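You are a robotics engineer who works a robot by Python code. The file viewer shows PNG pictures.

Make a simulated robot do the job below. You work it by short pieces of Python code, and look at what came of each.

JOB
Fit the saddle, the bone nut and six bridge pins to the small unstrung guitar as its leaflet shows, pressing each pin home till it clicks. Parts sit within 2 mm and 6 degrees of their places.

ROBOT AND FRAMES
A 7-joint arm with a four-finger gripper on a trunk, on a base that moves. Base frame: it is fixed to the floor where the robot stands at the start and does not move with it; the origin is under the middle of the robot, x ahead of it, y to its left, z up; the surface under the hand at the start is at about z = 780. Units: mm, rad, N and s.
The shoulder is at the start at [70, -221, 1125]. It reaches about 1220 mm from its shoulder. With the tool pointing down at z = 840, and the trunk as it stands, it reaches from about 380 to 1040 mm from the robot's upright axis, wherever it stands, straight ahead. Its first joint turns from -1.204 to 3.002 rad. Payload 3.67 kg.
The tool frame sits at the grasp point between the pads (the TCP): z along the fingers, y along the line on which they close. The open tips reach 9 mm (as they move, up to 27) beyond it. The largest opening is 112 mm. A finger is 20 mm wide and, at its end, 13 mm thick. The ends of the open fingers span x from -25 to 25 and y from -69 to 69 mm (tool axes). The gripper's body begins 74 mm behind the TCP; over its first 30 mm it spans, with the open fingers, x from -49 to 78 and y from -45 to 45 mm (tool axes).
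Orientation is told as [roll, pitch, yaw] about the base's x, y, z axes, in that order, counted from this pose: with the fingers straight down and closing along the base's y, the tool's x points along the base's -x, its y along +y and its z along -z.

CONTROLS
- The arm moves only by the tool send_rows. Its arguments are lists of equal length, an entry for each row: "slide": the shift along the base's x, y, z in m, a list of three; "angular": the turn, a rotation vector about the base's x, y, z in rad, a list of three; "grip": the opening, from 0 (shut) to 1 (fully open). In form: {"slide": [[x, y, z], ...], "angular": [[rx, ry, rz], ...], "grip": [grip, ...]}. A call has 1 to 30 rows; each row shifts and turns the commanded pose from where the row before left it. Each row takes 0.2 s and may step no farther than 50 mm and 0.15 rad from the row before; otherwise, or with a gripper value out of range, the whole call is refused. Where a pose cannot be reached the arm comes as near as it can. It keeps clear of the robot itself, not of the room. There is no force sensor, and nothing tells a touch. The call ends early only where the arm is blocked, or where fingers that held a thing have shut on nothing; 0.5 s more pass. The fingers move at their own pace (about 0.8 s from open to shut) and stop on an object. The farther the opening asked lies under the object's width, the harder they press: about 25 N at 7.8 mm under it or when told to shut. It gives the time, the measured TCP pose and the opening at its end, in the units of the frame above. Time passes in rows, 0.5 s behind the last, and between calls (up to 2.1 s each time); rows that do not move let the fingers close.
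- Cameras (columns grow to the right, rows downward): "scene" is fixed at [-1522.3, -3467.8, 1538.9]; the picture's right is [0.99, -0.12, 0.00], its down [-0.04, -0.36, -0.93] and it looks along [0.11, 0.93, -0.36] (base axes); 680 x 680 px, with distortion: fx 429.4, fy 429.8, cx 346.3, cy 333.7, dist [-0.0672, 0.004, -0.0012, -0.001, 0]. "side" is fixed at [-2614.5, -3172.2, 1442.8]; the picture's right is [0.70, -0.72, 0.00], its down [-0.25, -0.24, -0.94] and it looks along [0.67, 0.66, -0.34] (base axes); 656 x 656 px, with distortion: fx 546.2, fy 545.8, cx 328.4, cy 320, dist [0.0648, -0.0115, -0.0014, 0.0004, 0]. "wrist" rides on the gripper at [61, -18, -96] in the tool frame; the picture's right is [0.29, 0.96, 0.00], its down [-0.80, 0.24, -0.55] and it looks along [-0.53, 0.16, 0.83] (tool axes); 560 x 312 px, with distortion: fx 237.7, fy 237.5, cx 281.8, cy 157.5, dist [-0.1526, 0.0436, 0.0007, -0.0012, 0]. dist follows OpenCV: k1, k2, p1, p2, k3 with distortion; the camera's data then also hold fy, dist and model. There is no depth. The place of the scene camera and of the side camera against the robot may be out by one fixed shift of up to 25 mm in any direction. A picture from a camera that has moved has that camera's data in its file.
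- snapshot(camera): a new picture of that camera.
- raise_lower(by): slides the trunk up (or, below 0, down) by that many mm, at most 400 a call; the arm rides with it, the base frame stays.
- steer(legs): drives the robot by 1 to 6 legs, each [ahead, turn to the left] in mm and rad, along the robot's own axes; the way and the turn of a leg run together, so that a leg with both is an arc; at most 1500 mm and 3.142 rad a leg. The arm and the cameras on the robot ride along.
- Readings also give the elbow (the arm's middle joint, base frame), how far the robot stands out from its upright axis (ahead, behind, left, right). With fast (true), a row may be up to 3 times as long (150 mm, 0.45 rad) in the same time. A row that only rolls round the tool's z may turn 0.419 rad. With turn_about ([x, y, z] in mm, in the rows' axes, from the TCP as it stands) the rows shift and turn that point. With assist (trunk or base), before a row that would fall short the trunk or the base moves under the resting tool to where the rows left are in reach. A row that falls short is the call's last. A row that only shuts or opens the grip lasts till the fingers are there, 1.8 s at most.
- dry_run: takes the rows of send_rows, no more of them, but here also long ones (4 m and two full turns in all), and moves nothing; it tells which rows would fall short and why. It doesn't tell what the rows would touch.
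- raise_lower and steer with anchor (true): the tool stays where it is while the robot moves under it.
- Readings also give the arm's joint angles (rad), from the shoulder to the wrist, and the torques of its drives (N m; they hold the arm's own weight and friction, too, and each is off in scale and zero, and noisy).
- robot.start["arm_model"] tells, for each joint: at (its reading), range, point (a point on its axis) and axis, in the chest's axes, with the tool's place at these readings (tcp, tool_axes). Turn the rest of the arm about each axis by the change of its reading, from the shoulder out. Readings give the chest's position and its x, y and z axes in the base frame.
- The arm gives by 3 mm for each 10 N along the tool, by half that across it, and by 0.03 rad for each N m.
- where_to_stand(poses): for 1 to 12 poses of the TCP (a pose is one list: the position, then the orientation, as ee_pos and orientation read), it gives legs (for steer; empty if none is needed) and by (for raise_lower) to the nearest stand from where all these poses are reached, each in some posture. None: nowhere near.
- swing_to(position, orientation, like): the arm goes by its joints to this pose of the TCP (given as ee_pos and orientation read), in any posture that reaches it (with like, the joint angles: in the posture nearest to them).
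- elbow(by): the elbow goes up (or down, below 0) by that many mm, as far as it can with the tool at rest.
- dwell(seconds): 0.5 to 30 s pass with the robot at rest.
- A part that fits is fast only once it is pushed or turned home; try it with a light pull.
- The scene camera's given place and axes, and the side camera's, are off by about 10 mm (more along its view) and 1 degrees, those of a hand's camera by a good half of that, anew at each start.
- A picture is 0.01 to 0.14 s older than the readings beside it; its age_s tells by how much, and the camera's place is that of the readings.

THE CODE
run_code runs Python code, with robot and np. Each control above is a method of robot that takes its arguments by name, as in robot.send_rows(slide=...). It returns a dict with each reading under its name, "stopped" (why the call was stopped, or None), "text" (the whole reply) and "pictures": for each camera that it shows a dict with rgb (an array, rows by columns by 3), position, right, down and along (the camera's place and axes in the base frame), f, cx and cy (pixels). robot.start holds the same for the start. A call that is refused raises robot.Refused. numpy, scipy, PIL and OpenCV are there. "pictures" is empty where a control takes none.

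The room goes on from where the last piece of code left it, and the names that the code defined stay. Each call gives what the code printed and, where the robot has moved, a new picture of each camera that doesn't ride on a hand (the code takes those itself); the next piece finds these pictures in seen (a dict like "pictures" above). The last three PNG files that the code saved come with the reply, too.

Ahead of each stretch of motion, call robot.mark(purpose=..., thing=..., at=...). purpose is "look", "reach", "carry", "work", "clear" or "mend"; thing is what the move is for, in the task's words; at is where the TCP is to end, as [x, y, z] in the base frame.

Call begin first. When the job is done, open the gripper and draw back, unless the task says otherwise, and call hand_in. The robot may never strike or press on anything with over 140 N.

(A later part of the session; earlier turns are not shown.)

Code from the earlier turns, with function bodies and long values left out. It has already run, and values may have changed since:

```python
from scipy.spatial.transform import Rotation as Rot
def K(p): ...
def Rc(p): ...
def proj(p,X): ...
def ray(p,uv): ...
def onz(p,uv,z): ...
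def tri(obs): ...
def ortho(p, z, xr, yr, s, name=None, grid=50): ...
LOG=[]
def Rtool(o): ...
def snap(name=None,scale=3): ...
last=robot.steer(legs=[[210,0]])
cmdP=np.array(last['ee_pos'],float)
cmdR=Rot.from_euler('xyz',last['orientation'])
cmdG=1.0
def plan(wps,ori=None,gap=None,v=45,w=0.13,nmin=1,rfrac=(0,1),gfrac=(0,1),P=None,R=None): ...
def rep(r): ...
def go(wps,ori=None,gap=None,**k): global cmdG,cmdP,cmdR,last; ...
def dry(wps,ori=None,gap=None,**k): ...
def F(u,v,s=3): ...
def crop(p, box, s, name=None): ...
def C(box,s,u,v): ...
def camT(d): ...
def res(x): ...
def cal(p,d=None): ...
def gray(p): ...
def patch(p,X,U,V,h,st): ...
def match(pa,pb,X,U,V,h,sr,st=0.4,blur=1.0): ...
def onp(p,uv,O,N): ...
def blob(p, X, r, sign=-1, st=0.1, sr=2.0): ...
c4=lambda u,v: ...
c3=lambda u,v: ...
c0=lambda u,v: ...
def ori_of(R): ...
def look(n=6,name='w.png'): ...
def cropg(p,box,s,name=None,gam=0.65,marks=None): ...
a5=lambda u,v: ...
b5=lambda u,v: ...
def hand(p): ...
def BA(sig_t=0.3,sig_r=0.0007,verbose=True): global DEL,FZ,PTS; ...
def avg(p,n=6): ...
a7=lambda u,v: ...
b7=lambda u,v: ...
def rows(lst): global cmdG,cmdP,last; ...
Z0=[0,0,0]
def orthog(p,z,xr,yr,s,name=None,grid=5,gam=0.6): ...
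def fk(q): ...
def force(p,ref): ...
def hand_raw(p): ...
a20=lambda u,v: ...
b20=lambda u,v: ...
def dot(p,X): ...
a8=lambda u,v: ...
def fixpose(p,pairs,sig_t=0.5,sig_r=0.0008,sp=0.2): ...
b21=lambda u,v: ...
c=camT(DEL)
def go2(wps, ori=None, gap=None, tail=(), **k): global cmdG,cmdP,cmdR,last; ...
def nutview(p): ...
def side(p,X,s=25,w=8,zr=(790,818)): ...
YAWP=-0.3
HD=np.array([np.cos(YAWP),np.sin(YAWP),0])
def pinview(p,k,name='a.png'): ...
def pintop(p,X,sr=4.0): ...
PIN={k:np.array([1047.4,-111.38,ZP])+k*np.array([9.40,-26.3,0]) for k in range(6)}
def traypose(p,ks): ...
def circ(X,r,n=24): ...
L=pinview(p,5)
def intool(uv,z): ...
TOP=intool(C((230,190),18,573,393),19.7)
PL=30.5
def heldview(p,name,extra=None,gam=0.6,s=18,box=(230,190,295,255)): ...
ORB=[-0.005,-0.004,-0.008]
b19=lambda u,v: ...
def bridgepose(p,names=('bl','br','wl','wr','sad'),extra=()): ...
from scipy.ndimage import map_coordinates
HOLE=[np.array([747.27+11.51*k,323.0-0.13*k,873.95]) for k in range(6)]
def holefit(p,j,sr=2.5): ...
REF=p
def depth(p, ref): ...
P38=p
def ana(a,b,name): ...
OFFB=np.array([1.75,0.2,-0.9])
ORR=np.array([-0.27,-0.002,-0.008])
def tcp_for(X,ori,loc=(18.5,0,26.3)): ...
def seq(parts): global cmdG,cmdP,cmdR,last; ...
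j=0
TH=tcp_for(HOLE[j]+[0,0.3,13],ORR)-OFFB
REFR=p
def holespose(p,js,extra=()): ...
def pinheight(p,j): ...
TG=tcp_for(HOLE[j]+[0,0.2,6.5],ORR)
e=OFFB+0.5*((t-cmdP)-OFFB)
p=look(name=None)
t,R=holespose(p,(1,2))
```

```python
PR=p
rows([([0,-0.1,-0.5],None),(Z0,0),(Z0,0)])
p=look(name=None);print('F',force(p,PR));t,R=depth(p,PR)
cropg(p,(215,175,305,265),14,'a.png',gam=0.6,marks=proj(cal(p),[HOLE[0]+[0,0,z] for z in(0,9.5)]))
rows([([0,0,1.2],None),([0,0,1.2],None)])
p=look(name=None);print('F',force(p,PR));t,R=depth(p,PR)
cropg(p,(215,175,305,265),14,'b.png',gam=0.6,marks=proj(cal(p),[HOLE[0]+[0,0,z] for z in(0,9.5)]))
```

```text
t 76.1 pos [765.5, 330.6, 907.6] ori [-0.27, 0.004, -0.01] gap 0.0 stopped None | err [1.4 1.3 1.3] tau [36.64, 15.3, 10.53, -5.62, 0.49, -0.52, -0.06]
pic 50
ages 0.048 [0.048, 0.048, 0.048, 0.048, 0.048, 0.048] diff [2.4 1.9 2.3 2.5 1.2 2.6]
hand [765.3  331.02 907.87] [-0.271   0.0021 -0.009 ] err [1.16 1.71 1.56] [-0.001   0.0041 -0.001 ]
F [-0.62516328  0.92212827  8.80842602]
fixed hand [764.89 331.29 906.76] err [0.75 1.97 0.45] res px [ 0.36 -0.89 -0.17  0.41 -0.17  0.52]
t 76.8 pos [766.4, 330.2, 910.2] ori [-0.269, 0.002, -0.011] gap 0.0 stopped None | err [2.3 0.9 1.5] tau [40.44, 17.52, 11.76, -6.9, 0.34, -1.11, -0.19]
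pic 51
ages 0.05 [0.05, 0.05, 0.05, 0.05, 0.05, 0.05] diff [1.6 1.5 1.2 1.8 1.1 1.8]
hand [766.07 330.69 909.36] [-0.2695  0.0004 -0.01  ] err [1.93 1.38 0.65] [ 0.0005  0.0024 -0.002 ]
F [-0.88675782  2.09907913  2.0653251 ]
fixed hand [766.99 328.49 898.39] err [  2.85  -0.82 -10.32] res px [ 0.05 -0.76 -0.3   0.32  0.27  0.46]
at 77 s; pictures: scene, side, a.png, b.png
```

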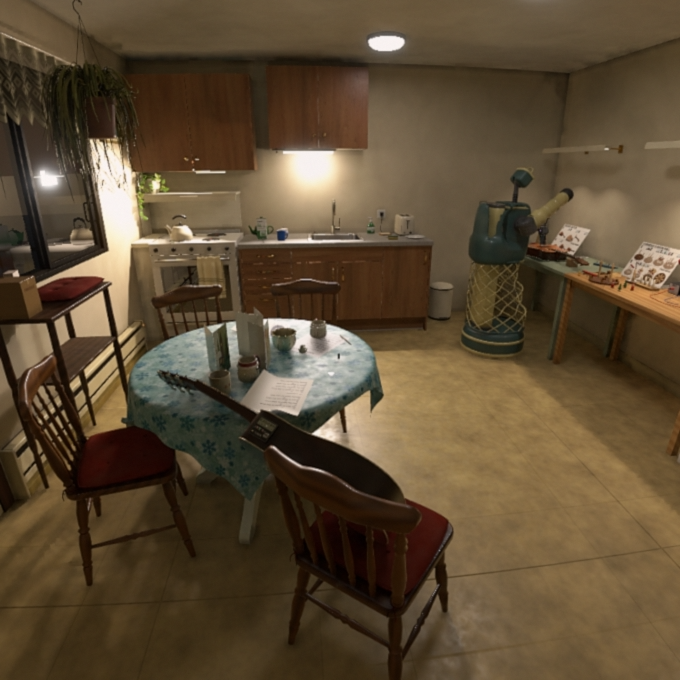

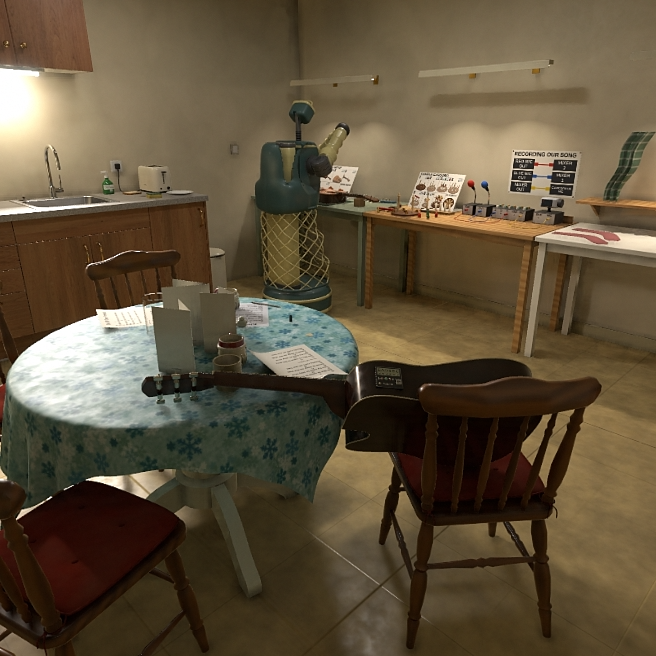

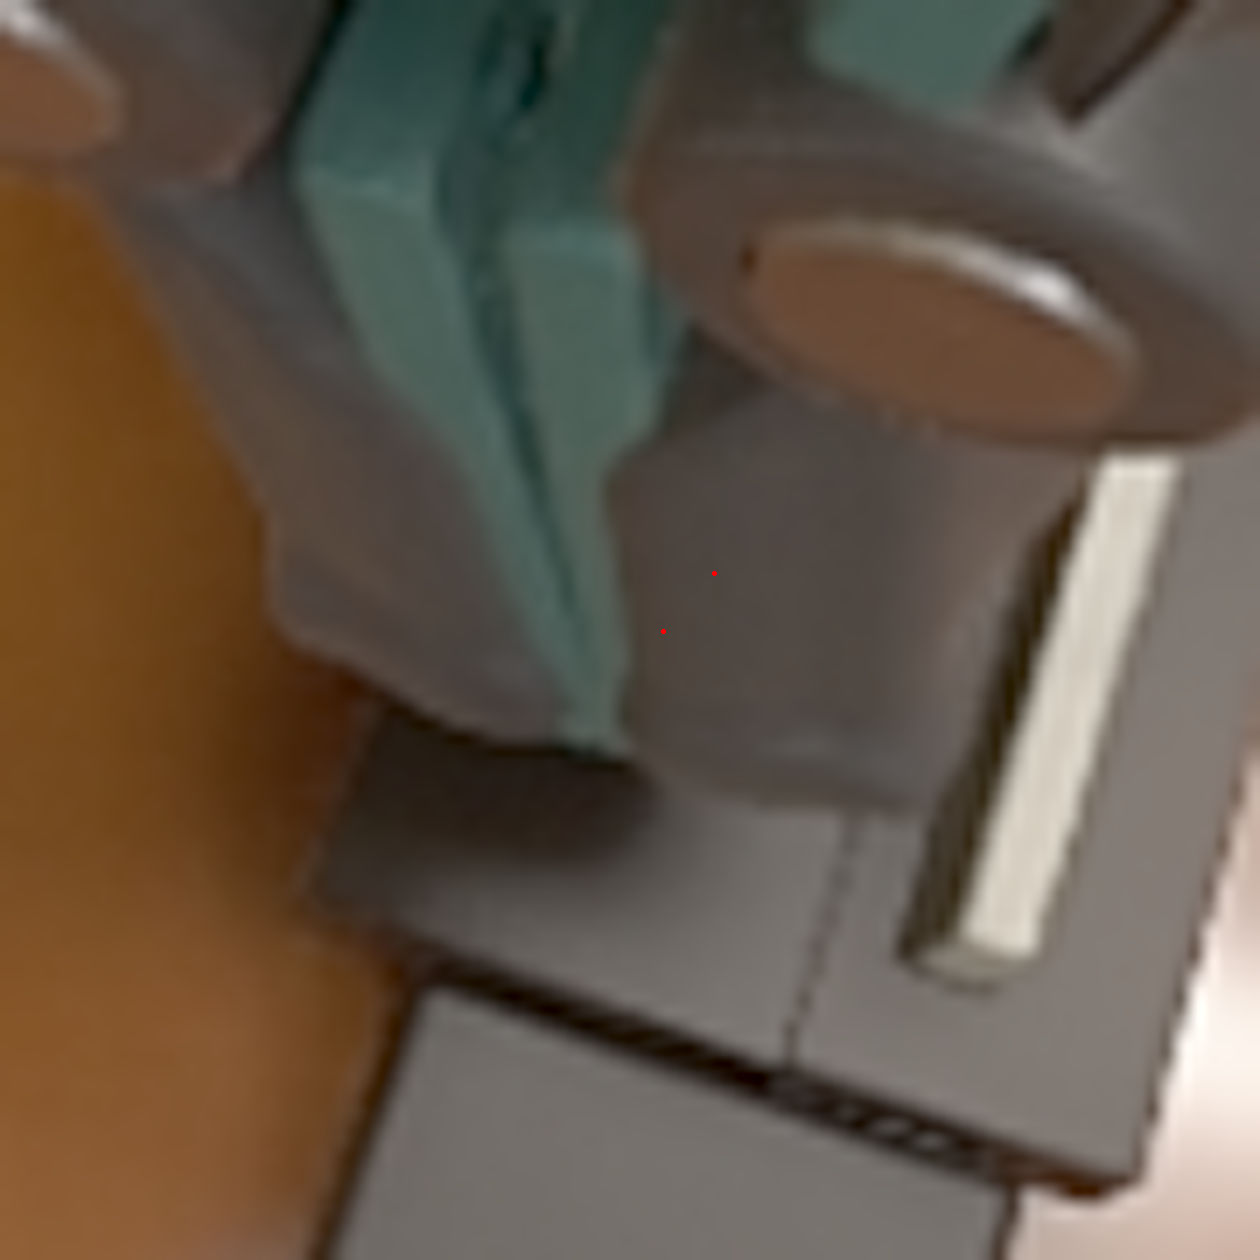

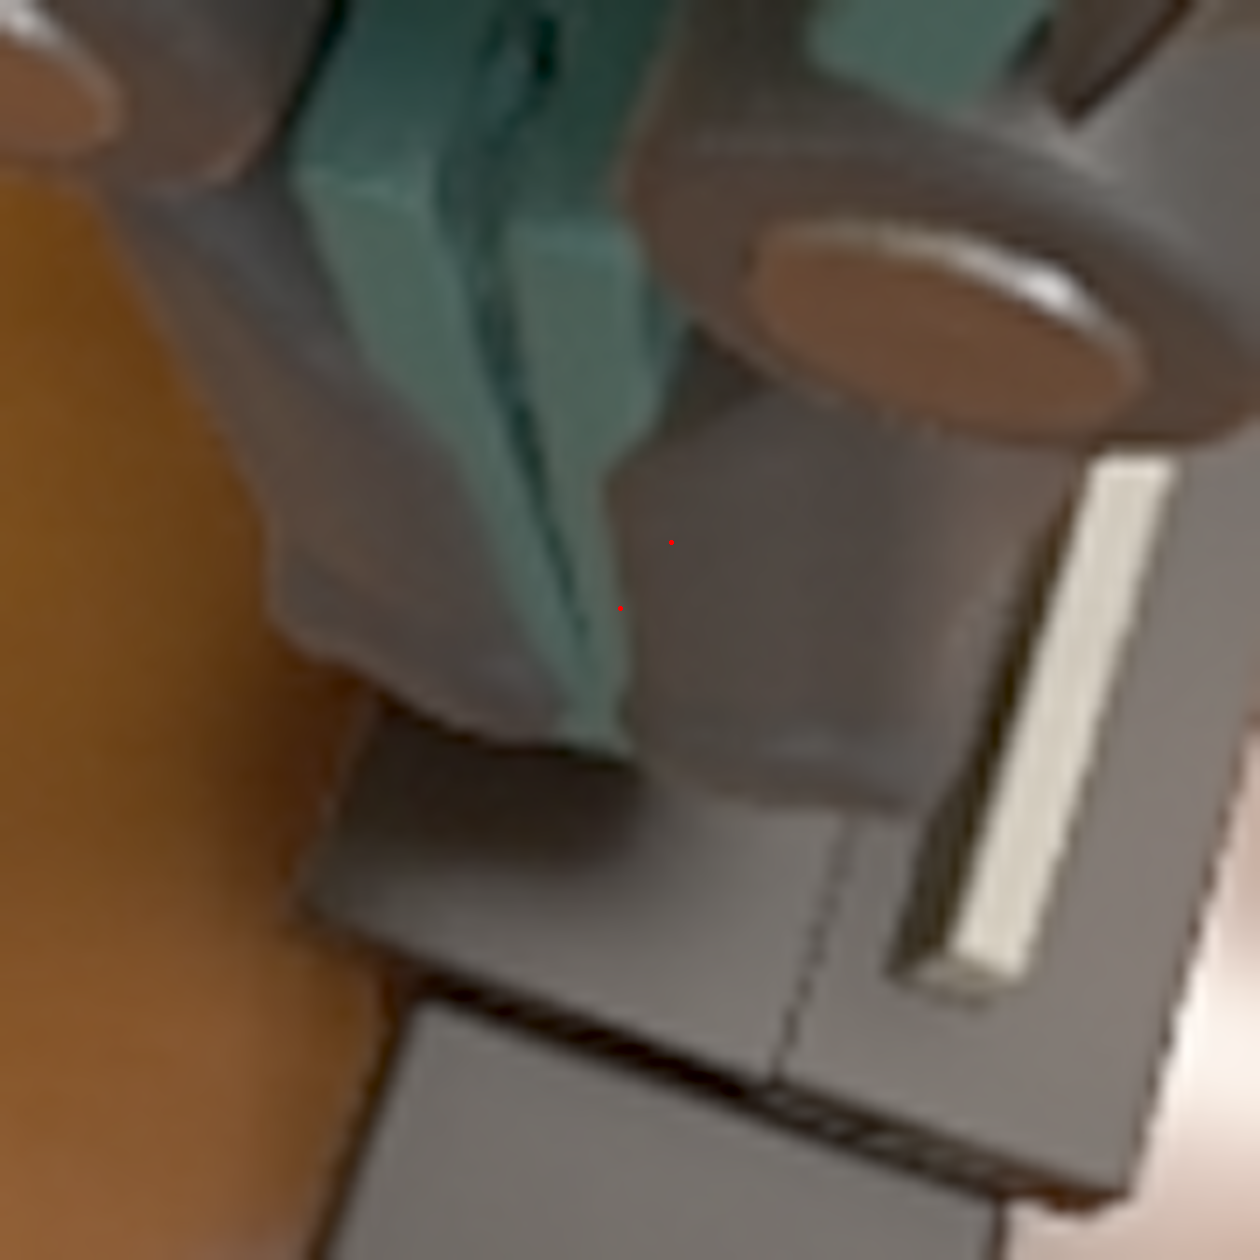

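```python
ORR=np.array([-0.35,-0.002,-0.008])
LOC=(18.5,0,25.8)
e=np.array([1.2,0.6,-0.5])
TG=tcp_for(HOLE[j]+[0,-0.2,5.3],ORR,LOC);TH=tcp_for(HOLE[j]+[0,0.3,10.5],ORR,LOC)
robot.mark(purpose="work",thing="bridge pin",at=TG.round().tolist())
seq([(TH-e,ORR,14,(.6,.4)),(TG-e,None,None,(.5,.3,.2))])
p=look(name=None);print('F',force(p,PR));t,R=holespose(p,(1,2));uv=pinheight(p,0);print('barrel centre in tool',R.T@(HOLE[0]+[0,0,5.8]-t))
cropg(p,(215,175,305,265),14,'a.png',gam=0.6,marks=proj(cal(p),[HOLE[0]+[0,0,z] for z in(0,9.5,15)]+HOLE[1:3]))
```

```text
t 78.1 pos [766.7, 329.9, 903.7] ori [-0.349, 0.001, -0.011] gap 13.7 stopped None | err [ 2.1 -1.  -0.3] tau [41.2, 15.93, 13.08, -6.78, 0.53, -0.68, -0.08]
pic 52
ages 0.028 [0.028, 0.028, 0.028, 0.028, 0.028, 0.028] diff [3.4 1.1 1.2 2.8 1.5 1.7]
hand [766.77 330.68 904.07] [-0.3487  0.0015 -0.0105] err [ 2.18 -0.22  0.05] [ 0.0013  0.0035 -0.0025]
F [ 0.48630335 -0.02117981  1.23191086]
fixed hand [766.52 331.69 903.96] err [ 1.93  0.79 -0.07] res px [ 0.05 -0.08 -0.01  0.09]
pin 0 top above bridge 8.5 miss px 0.4
barrel centre in tool [19.12047249 -0.07512877 25.81302258]
at 78 s; pictures: scene, side, a.png
```

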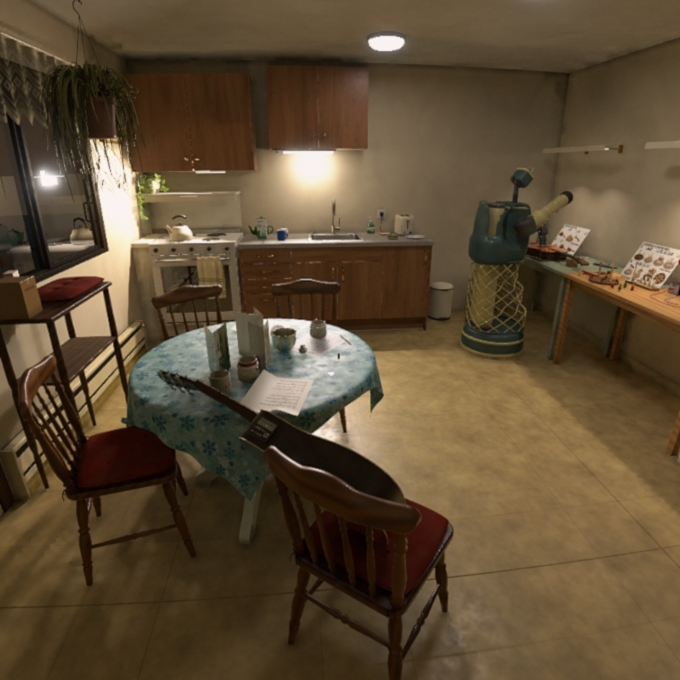

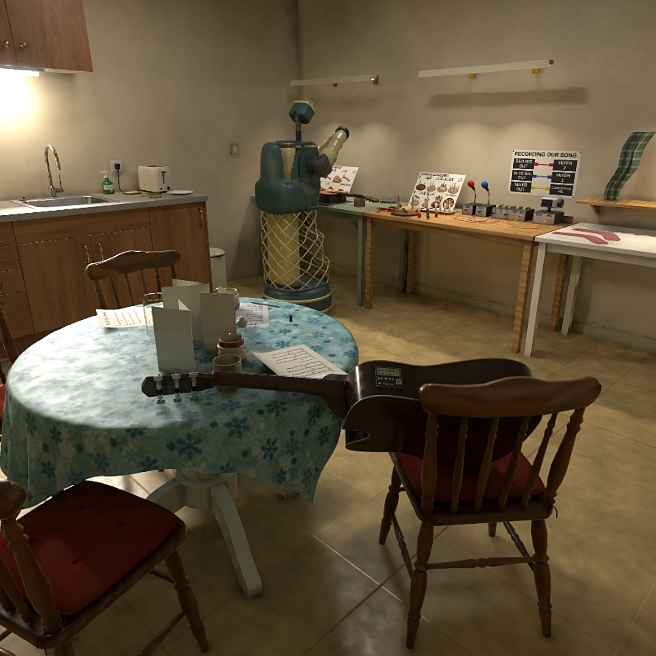

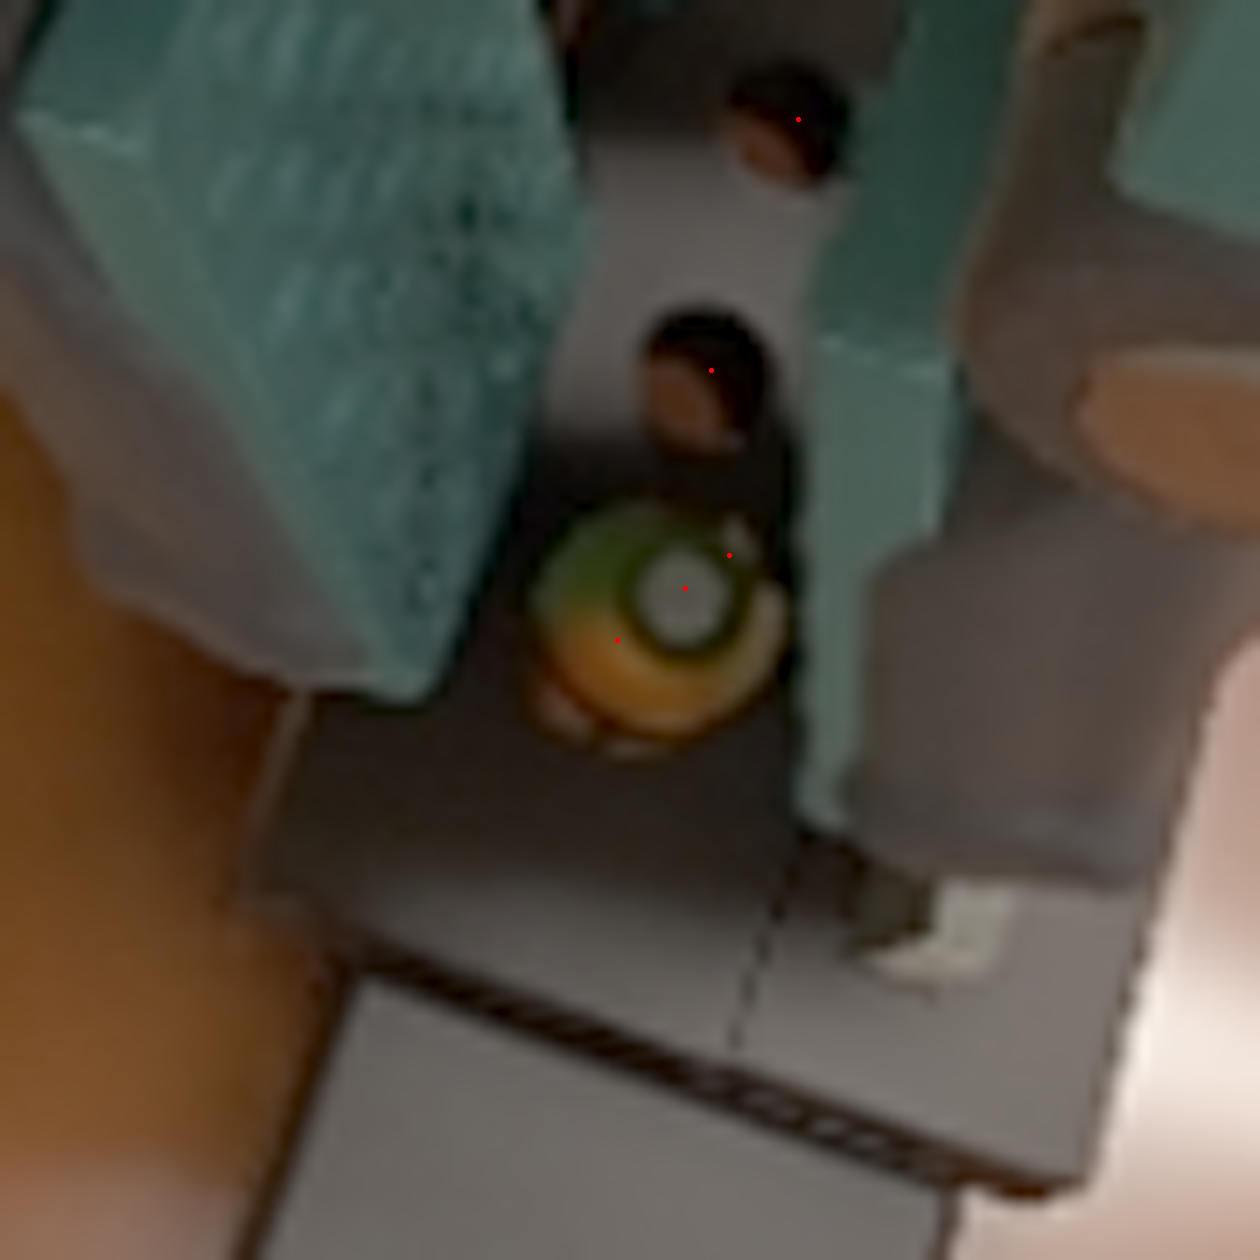

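```python
PR=p
rows([([0,-0.2,-0.6],None),(Z0,3),(Z0,3)])
p=look(name=None);print('F',force(p,PR),fk(p['q'])[0]);PC=p
cropg(p,(215,175,305,265),14,'a.png',gam=0.6)
if last['finger_gap']>6.5:
    rows([([0,0,1.3],None),([0,0,1.3],None)])
    p=look(name=None);print('F',force(p,PR),fk(p['q'])[0])
    cropg(p,(215,175,305,265),14,'b.png',gam=0.6)
    ana(PC,p,'c.png')
```

```text
t 79.0 pos [766.7, 329.8, 904.2] ori [-0.347, 0.004, -0.013] gap 7.7 stopped None | err [ 2.1 -0.9  0.8] tau [39.28, 14.86, 12.26, -6.61, 0.4, -0.58, -0.17]
pic 53
ages 0.024 [0.024, 0.024, 0.024, 0.024, 0.024, 0.024] diff [1.3 1.5 4.2 2.5 1.2 1.7]
hand [766.57 330.16 904.68] [-0.3467  0.0036 -0.0115] err [ 1.98 -0.53  1.25] [ 0.0033  0.0056 -0.0035]
F [-0.44861929 -0.16137434  3.19083501] [ 558.69980528  327.84115891 -220.3396621 ]
t 79.7 pos [765.9, 332.1, 906.0] ori [-0.347, 0.003, -0.013] gap 6.8 stopped None | err [ 1.3  1.4 -0. ] tau [40.72, 14.7, 13.51, -5.06, 0.81, -0.7, -0.19]
pic 54
ages 0.043 [0.043, 0.043, 0.043, 0.043, 0.043, 0.043] diff [1.2 1.2 1.8 1.2 1.1 1.9]
hand [765.6  331.57 906.16] [-0.3473  0.0026 -0.0123] err [1.01 0.87 0.14] [ 0.0027  0.0046 -0.0043]
F [2.27630166 0.55811883 0.87095387] [ 558.589606    328.06335965 -218.51059955]
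at 80 s; pictures: scene, side, a.png, b.png, c.png
```

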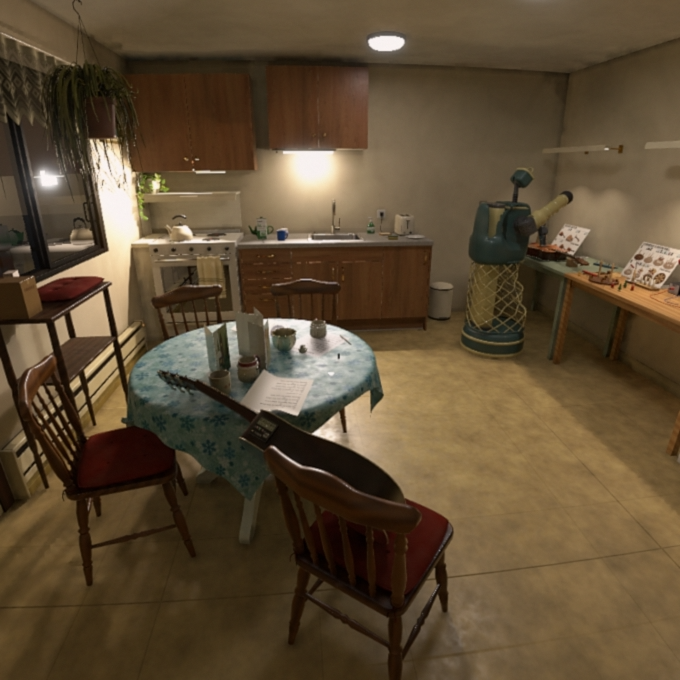

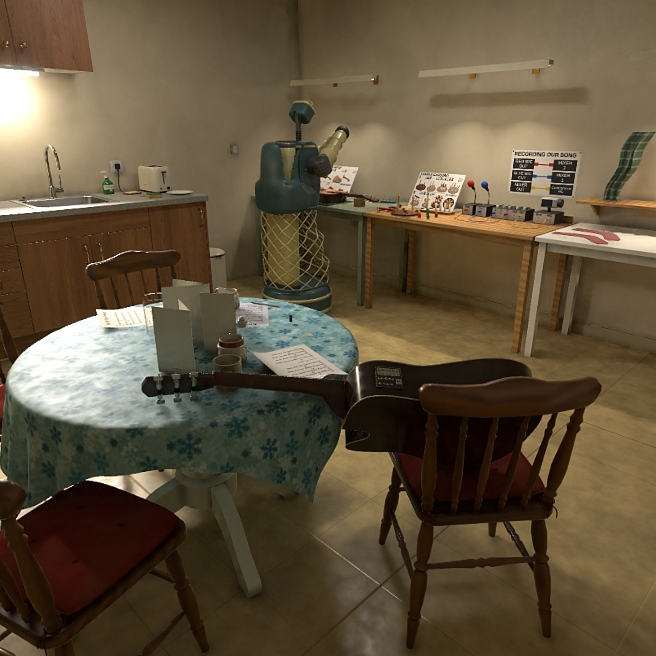

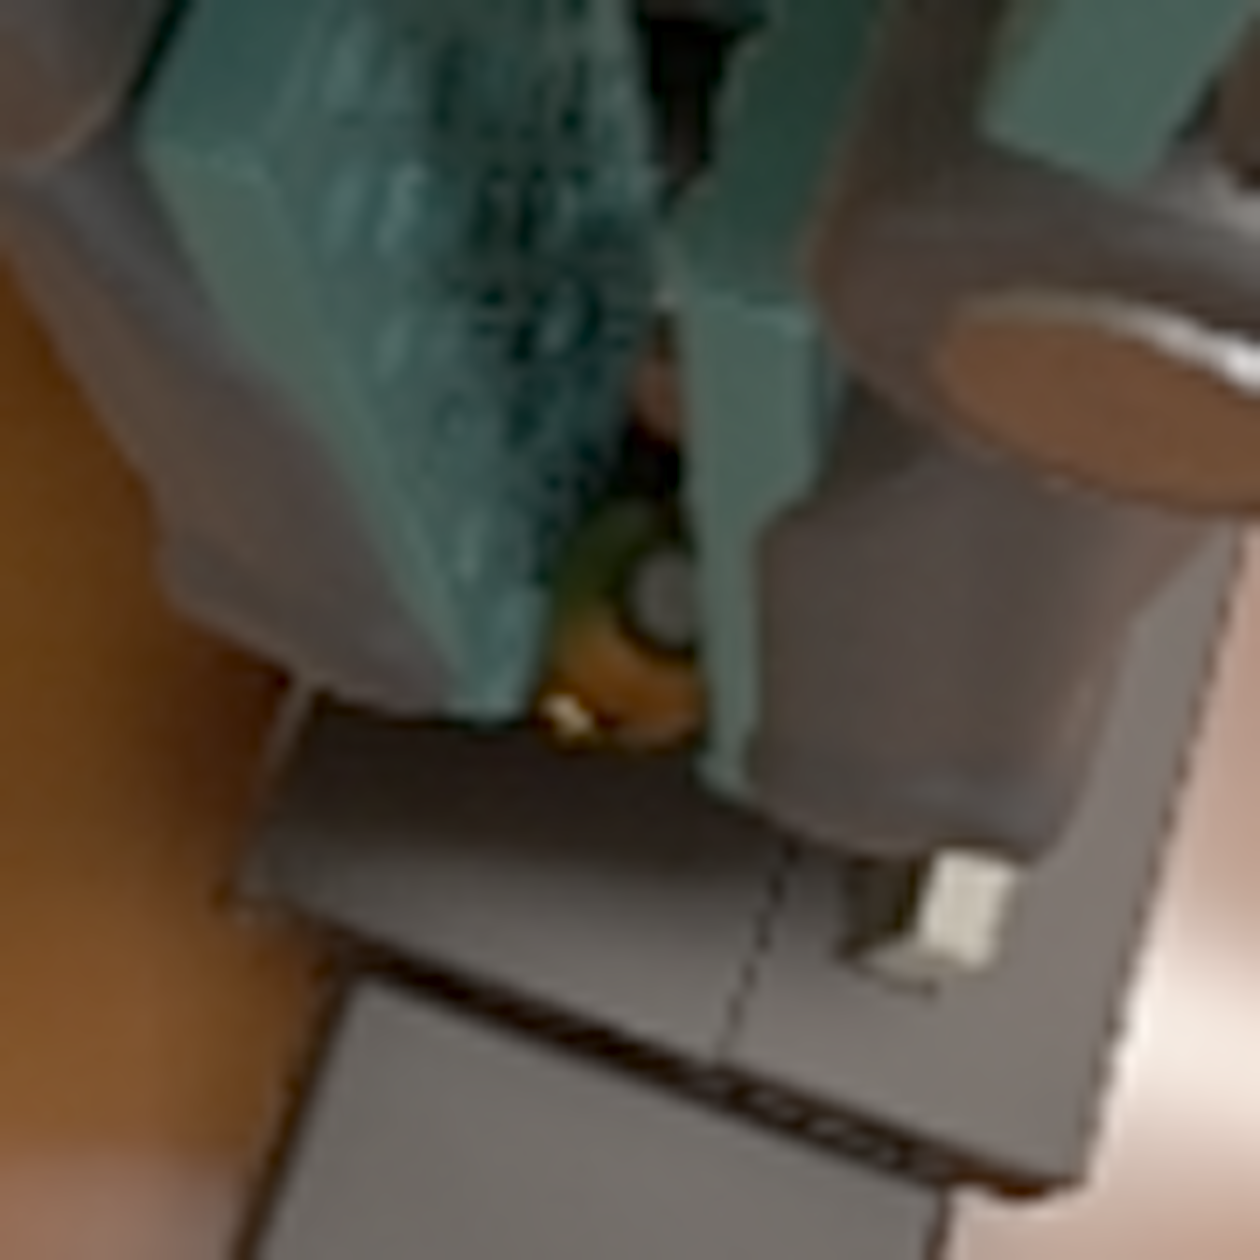

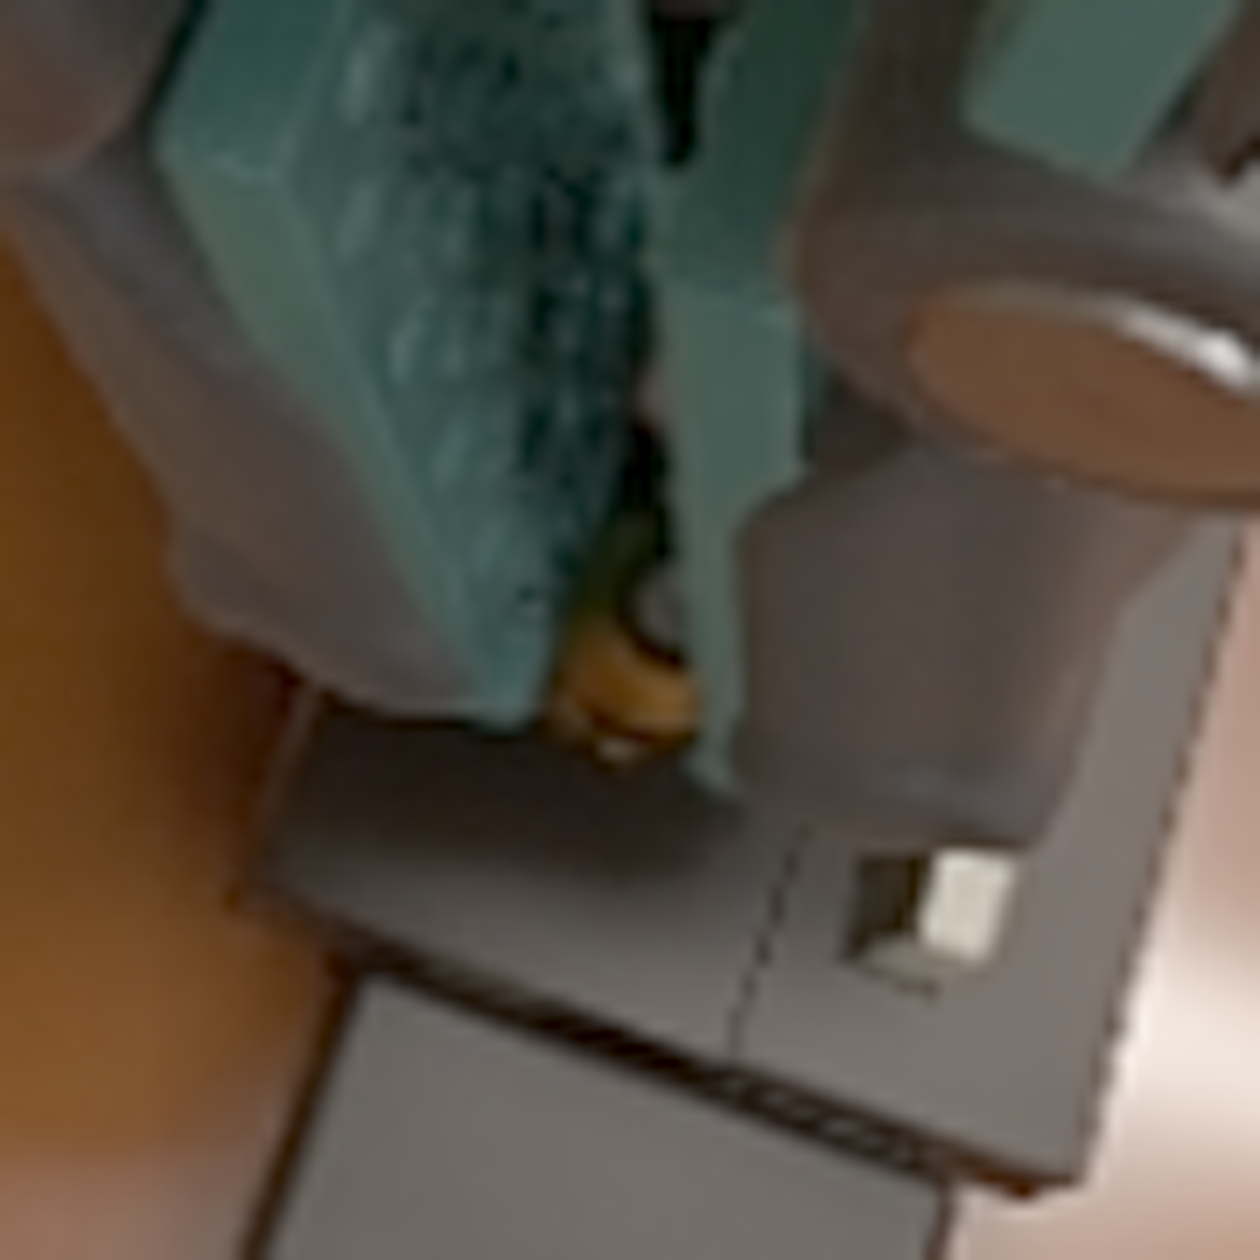

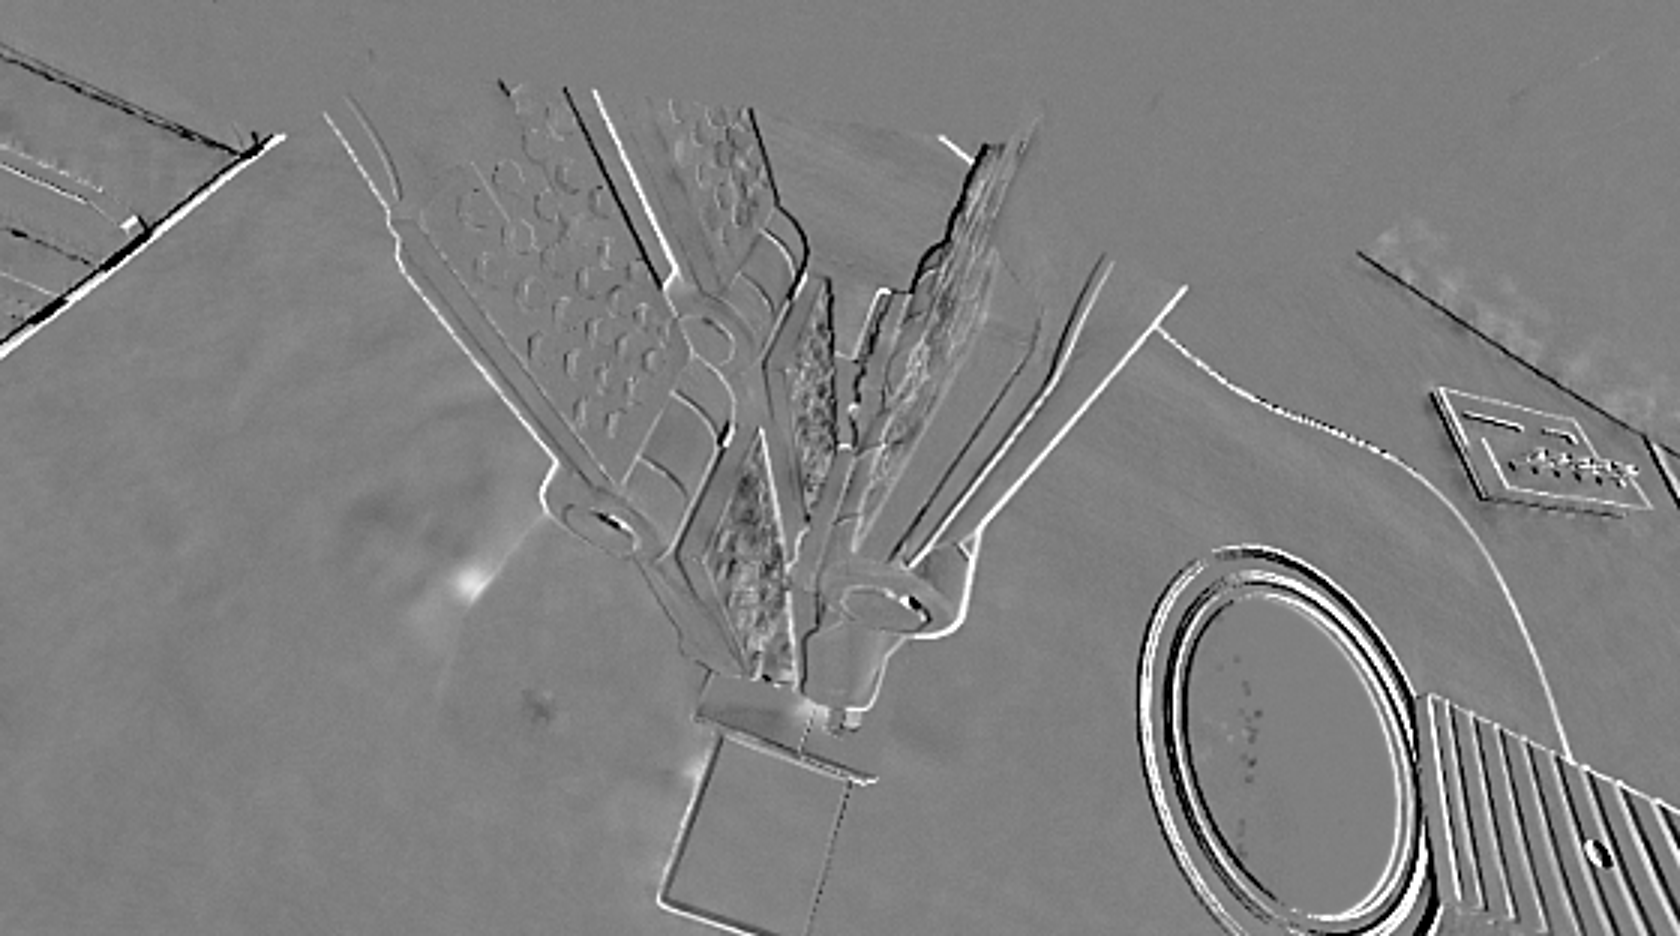

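```python
def leave(j):
    robot.mark(purpose="clear",thing="bridge pin",at=(cmdP+[0,4,22]).round().tolist())
    rows([(Z0,18),([0,1,4],None),([0,2,9],None),([0,1,9],None)])
    p=look(name=None)
    js=[k for k in range(j+1,min(6,j+4))]
    if js: holespose(p,js)
    for k in range(j+1):
        if proj(cal(p),HOLE[k]+[0,0,10])[1]>12: pinheight(p,k)
    cropg(p,(195,140,325,312),7,'a.png',gam=0.7,marks=proj(cal(p),[HOLE[k]+[0,0,9.3*(k<=j)] for k in range(6)]))
    return p
OFFT=np.array([0.5,-0.4,-1.0]);GX=19.3;GZ=20.3
def topin(k):
    global t,R,L
    T=PIN[k]+GX*HD+[0,0,32]
    robot.mark(purpose="reach",thing="bridge pin",at=(T-[0,0,12]).round().tolist())
    W=[cmdP+[35,-45,35],[970,20,955],T-OFFT+[-18,30,55],T-OFFT+[0,0,12]]
    go2(W,[0.001,0.001,YAWP],tail=[-6,-4,-2])
    p=look(name=None);t,R=traypose(p,range(k+1));L=pinview(p,k,'b.png');return p
p=leave(0)
p=topin(4)
```

```text
t 81.2 pos [767.6, 335.8, 927.1] ori [-0.349, -0.006, -0.014] gap 18.3 stopped None | err [ 3.   1.1 -0.9] tau [40.84, 15.73, 13.19, -7.83, 0.5, -0.65, -0.05]
pic 55
ages 0.047 [0.047, 0.047, 0.047, 0.047, 0.047, 0.047] diff [2.4 1.2 5.9 4.2 2.7 1.6]
hand [766.87 335.8  927.39] [-0.349  -0.0047 -0.0127] err [ 2.28  1.1  -0.63] [ 0.001  -0.0027 -0.0047]
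fixed hand [766.24 336.44 927.1 ] err [ 1.65  1.75 -0.92] res px [ 0.07 -0.02  0.06  0.01 -0.09 -0.01]
pin 0 top above bridge 9.3 miss px 0.23
t 86.2 pos [1104.6, -221.9, 846.7] ori [0.003, -0.001, -0.297] gap 18.3 stopped None | err [ 1.7 -0.   0.2] tau [54.33, -2.67, 16.15, -5.01, 0.53, -0.03, -0.04]
pic 56
ages 0.047 [0.047, 0.047, 0.047, 0.047, 0.047, 0.047] diff [3.4 3.6 1.4 1.8 3.6 4.2]
hand [1104.21 -222.07  846.61] [ 0.0039  0.     -0.2984] err [ 1.27 -0.19  0.11] [ 0.0029 -0.001   0.0016]
fixed hand [1103.25 -222.18  845.9 ] err [ 0.31 -0.3  -0.6 ] res px [-0.3   0.37  0.65 -0.16 -0.05 -0.12 -0.06  0.15 -0.19 -0.33]
pin top seen [1085.14 -216.55  813.5 ] in tool [18.96 -0.19 32.41]
at 86 s; pictures: scene, side, a.png, b.png
```

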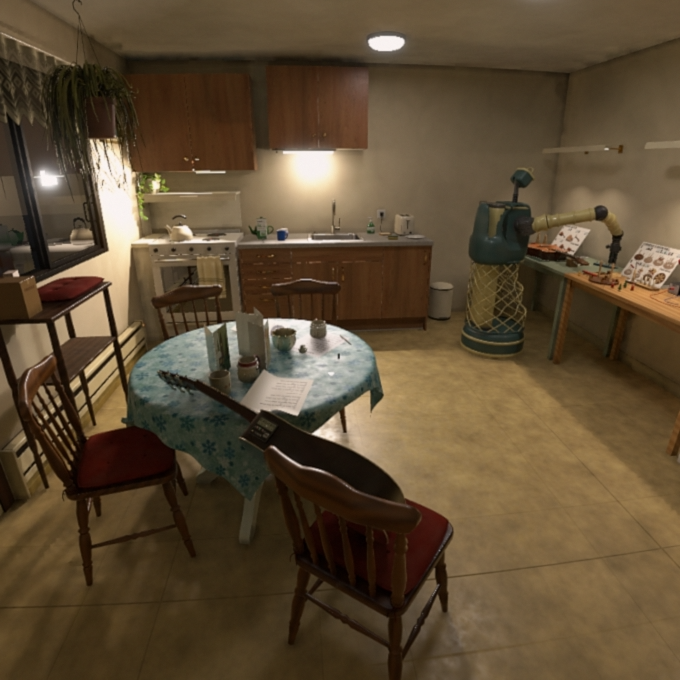

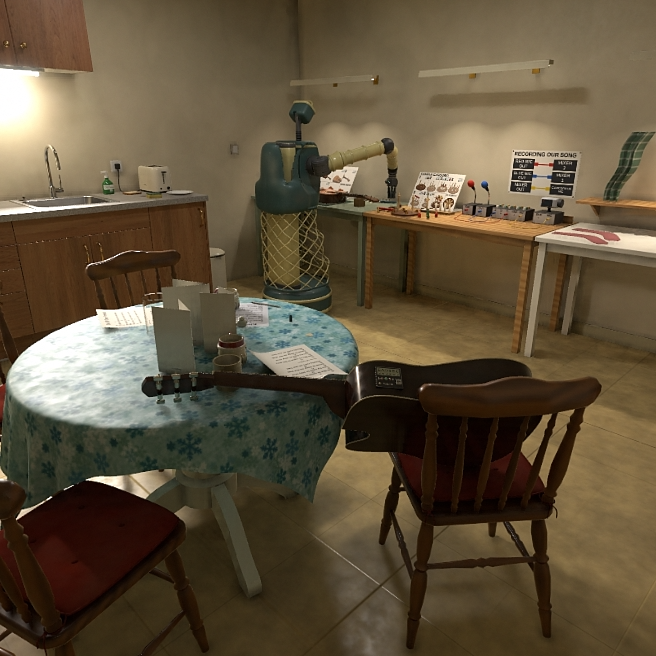

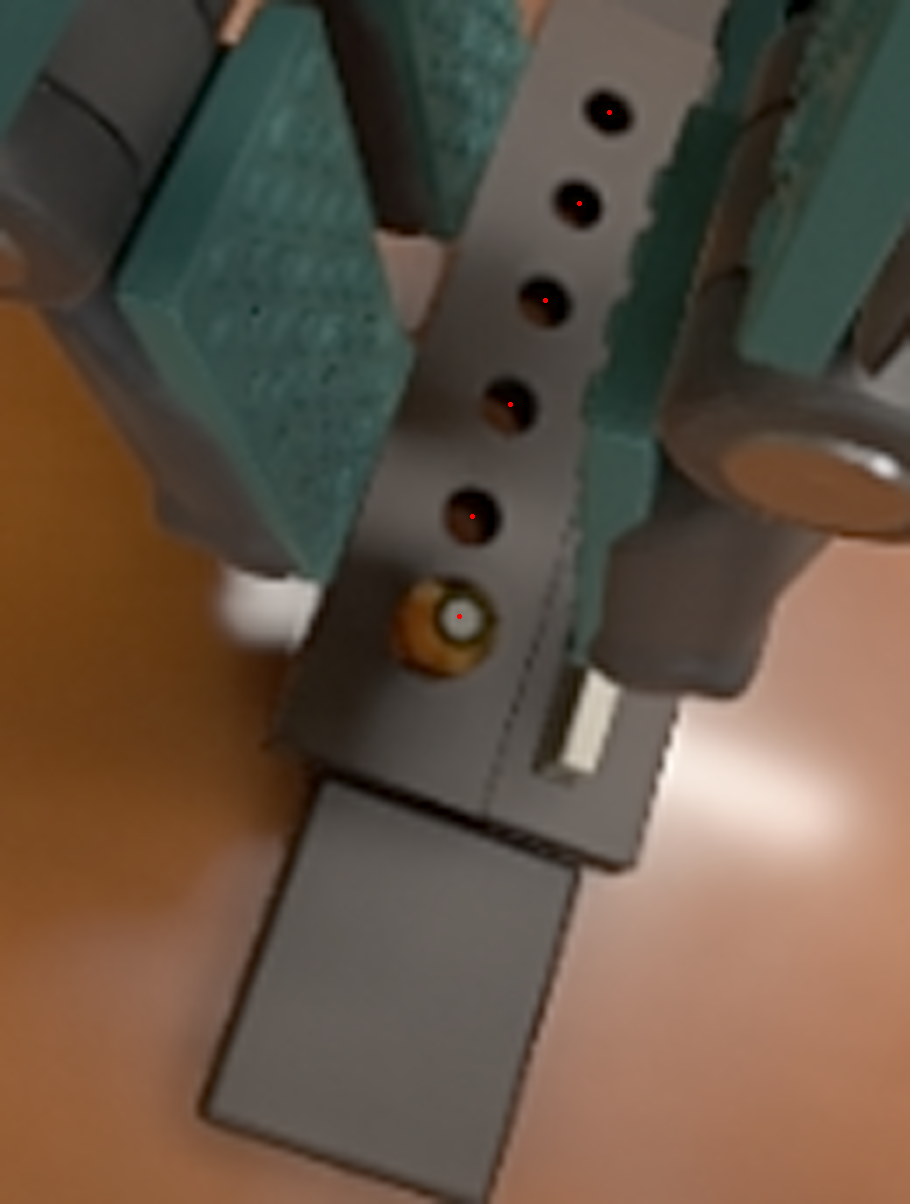

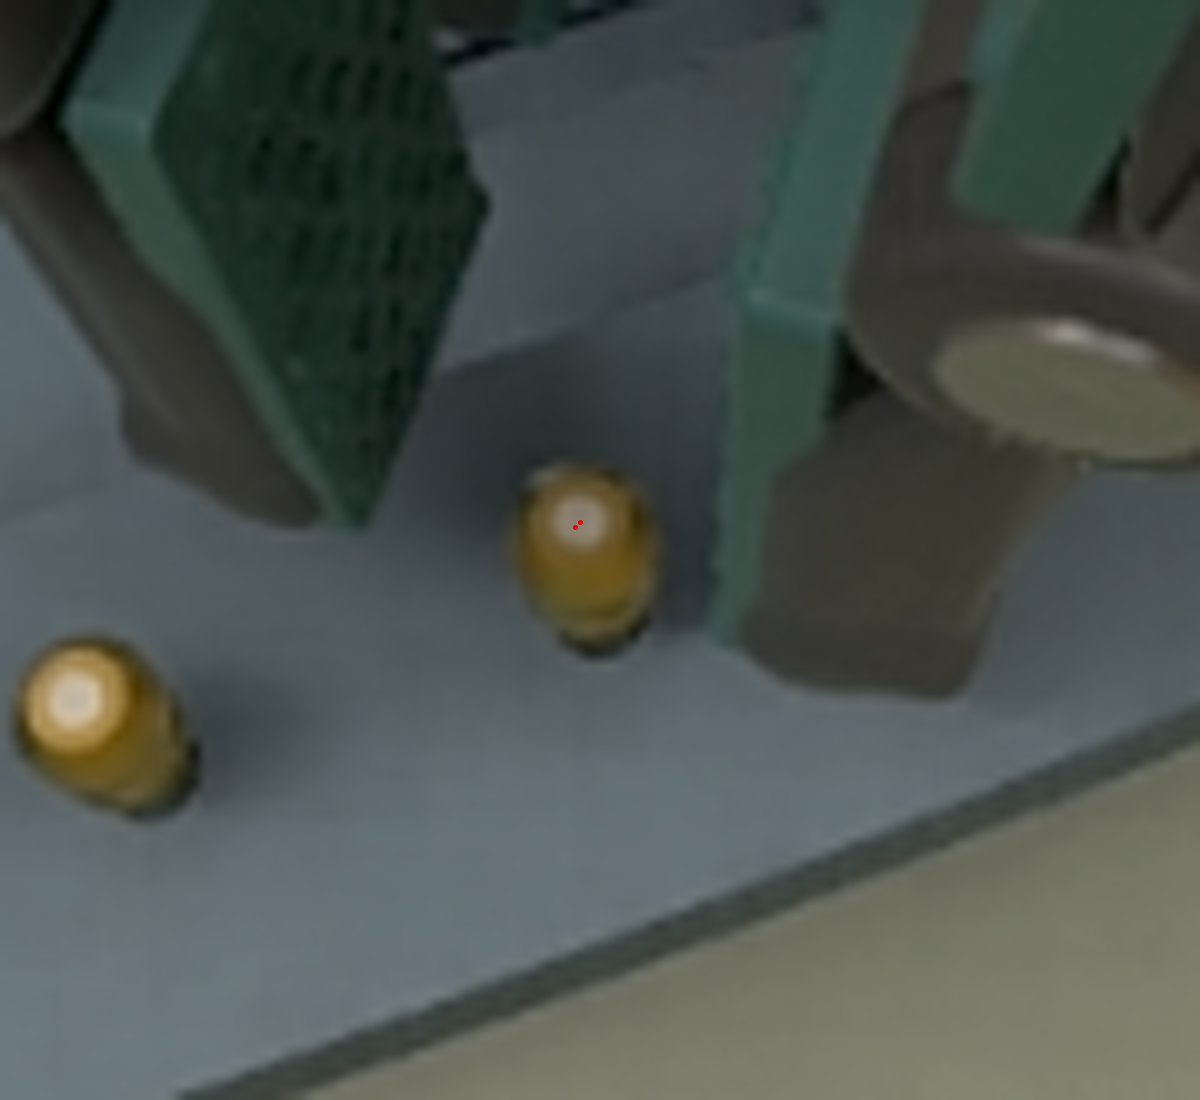

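```python
def helddot(p,guess):
    # white dot of the held pin, in the tool frame
    a=p['rgbf'];B=(a[...,2]-0.35*np.abs(a[...,0]-1.15*a[...,2]))
    an=np.linspace(-0.3,2.7,14);u=np.c_[np.cos(an),np.sin(an),0*an]
    g=np.arange(-1.5,1.51,.05);D=np.stack(list(np.meshgrid(g,g*0.5,indexing='ij'))+[np.zeros((len(g),len(g)))],-1)[:,:,None,:]+guess
    S=lambda r:(lambda uv:map_coordinates(B,[uv[...,1],uv[...,0]],order=1))(proj(c,D+r*u))
    sc=(S(1.1)-S(1.9)).sum(-1);return D[np.unravel_index(sc.argmax(),sc.shape)][0]
def grab(k):
    global TOP,t,R
    e=OFFT+0.4*((t-cmdP)-OFFT);T=t+R@(L-[GX,0,GZ])-e
    seq([(T,None,None,(.3,.35,.25,.1)),(None,None,None,(1,)),(None,None,0,(.5,.5))])
    p=look(name=None)
    if k>0: t,R=traypose(p,range(k))
    else: t,R=hand(p);t=t-[1.2,0,0.4]
    TOP=R.T@(PIN[k]-t);print('top by pose',TOP);TOP[1]=0;TOP=helddot(p,TOP);print('top by dot',TOP)
    return p
def carry(j,h=19):
    T=HOLE[j]+[TOP[0],0,TOP[2]+PL+h]
    robot.mark(purpose="carry",thing="bridge pin",at=[round(T[0]),round(T[1]),911])
    global cmdP,cmdR,cmdG,last
    lift=[4,9,13];P1=cmdP+[0,0,sum(lift)]
    W=[P1+[-12,18,55],[930,90,985],T-OFFB+[20,-28,35],T-OFFB+[0,0,8]]
    r,P,R1,g=plan(W,ORB,P=P1);tail=[-4,-2.5,-1.5]
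    S=[[0,0,z/1000] for z in lift]+r['slide']+[[0,0,z/1000] for z in tail];A=[Z0]*3+r['angular']+[Z0]*3
    last=robot.send_rows(slide=S,angular=A,grip=[0]*len(S));cmdP=P+[0,0,sum(tail)];cmdR=R1;rep(last)
    if last['stopped']: print(last['text'])
    return look(name=None)
OFFB=np.array([1.7,0.3,-0.7]);ORB=[-0.003,-0.002,-0.008]
p=grab(4);heldview(p,'a.png')
if 7<last['finger_gap']<9:
    j=1;p=carry(j);REF=p;print(helddot(p,TOP))
    t,R=holefit(p,j);TIP=np.array([TOP[0],0,TOP[2]+PL]);print('tip-hole',t+R@TIP-HOLE[j]);pinheight(p,0)
    heldview(p,'b.png',proj(cal(p),circ(HOLE[j],2.85)),box=(230,195,295,265))
```

```text
t 87.9 pos [1104.0, -221.4, 833.5] ori [0.003, 0.001, -0.297] gap 8.0 stopped None | err [ 0.9  0.7 -1.1] tau [53.69, -2.3, 16.33, -4.19, 0.53, -0.22, -0.14]
pic 57
ages 0.019 [0.019, 0.019, 0.019, 0.019, 0.019, 0.019] diff [2.1 1.2 3.4 1.5 1.1 1.2]
hand [1104.02 -222.04  833.66] [ 0.0039  0.001  -0.2978] err [ 0.92  0.03 -0.97] [ 0.0029 -0.      0.0022]
fixed hand [1102.8  -221.59  832.99] err [-0.29  0.48 -1.65] res px [-0.1   0.39  0.29 -0.13  0.11 -0.38 -0.21  0.01]
top by pose [18.46774701 -0.60092178 19.50467377]
top by dot [18.16774701  0.025      19.50467377]
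t 92.9 pos [775.7, 322.6, 943.3] ori [0.001, -0.005, -0.013] gap 8.0 stopped None | err [ 0.5  0.  -0.4] tau [43.48, 13.2, 16.24, -7.19, 0.43, -0.06, -0.08]
pic 58
ages 0.034 [0.034, 0.034, 0.034, 0.034, 0.034, 0.034] diff [1.9 2.9 8.1 1.5 5.  8.4]
hand [775.47 322.25 942.68] [ 0.001  -0.0053 -0.0123] err [ 0.23 -0.32 -0.98] [ 0.004  -0.0033 -0.0043]
[18.16774701  0.175      19.50467377]
hole seen [758.28 322.57 873.95] score 852
fixed hand [775.93 322.53 942.82] err [ 0.68 -0.04 -0.84] res px [0.   0.01]
tip-hole [-0.74407544 -0.06528796 18.76718558]
pin 0 top above bridge 9.3 miss px 0.15
at 93 s; pictures: scene, side, a.png, b.png
```

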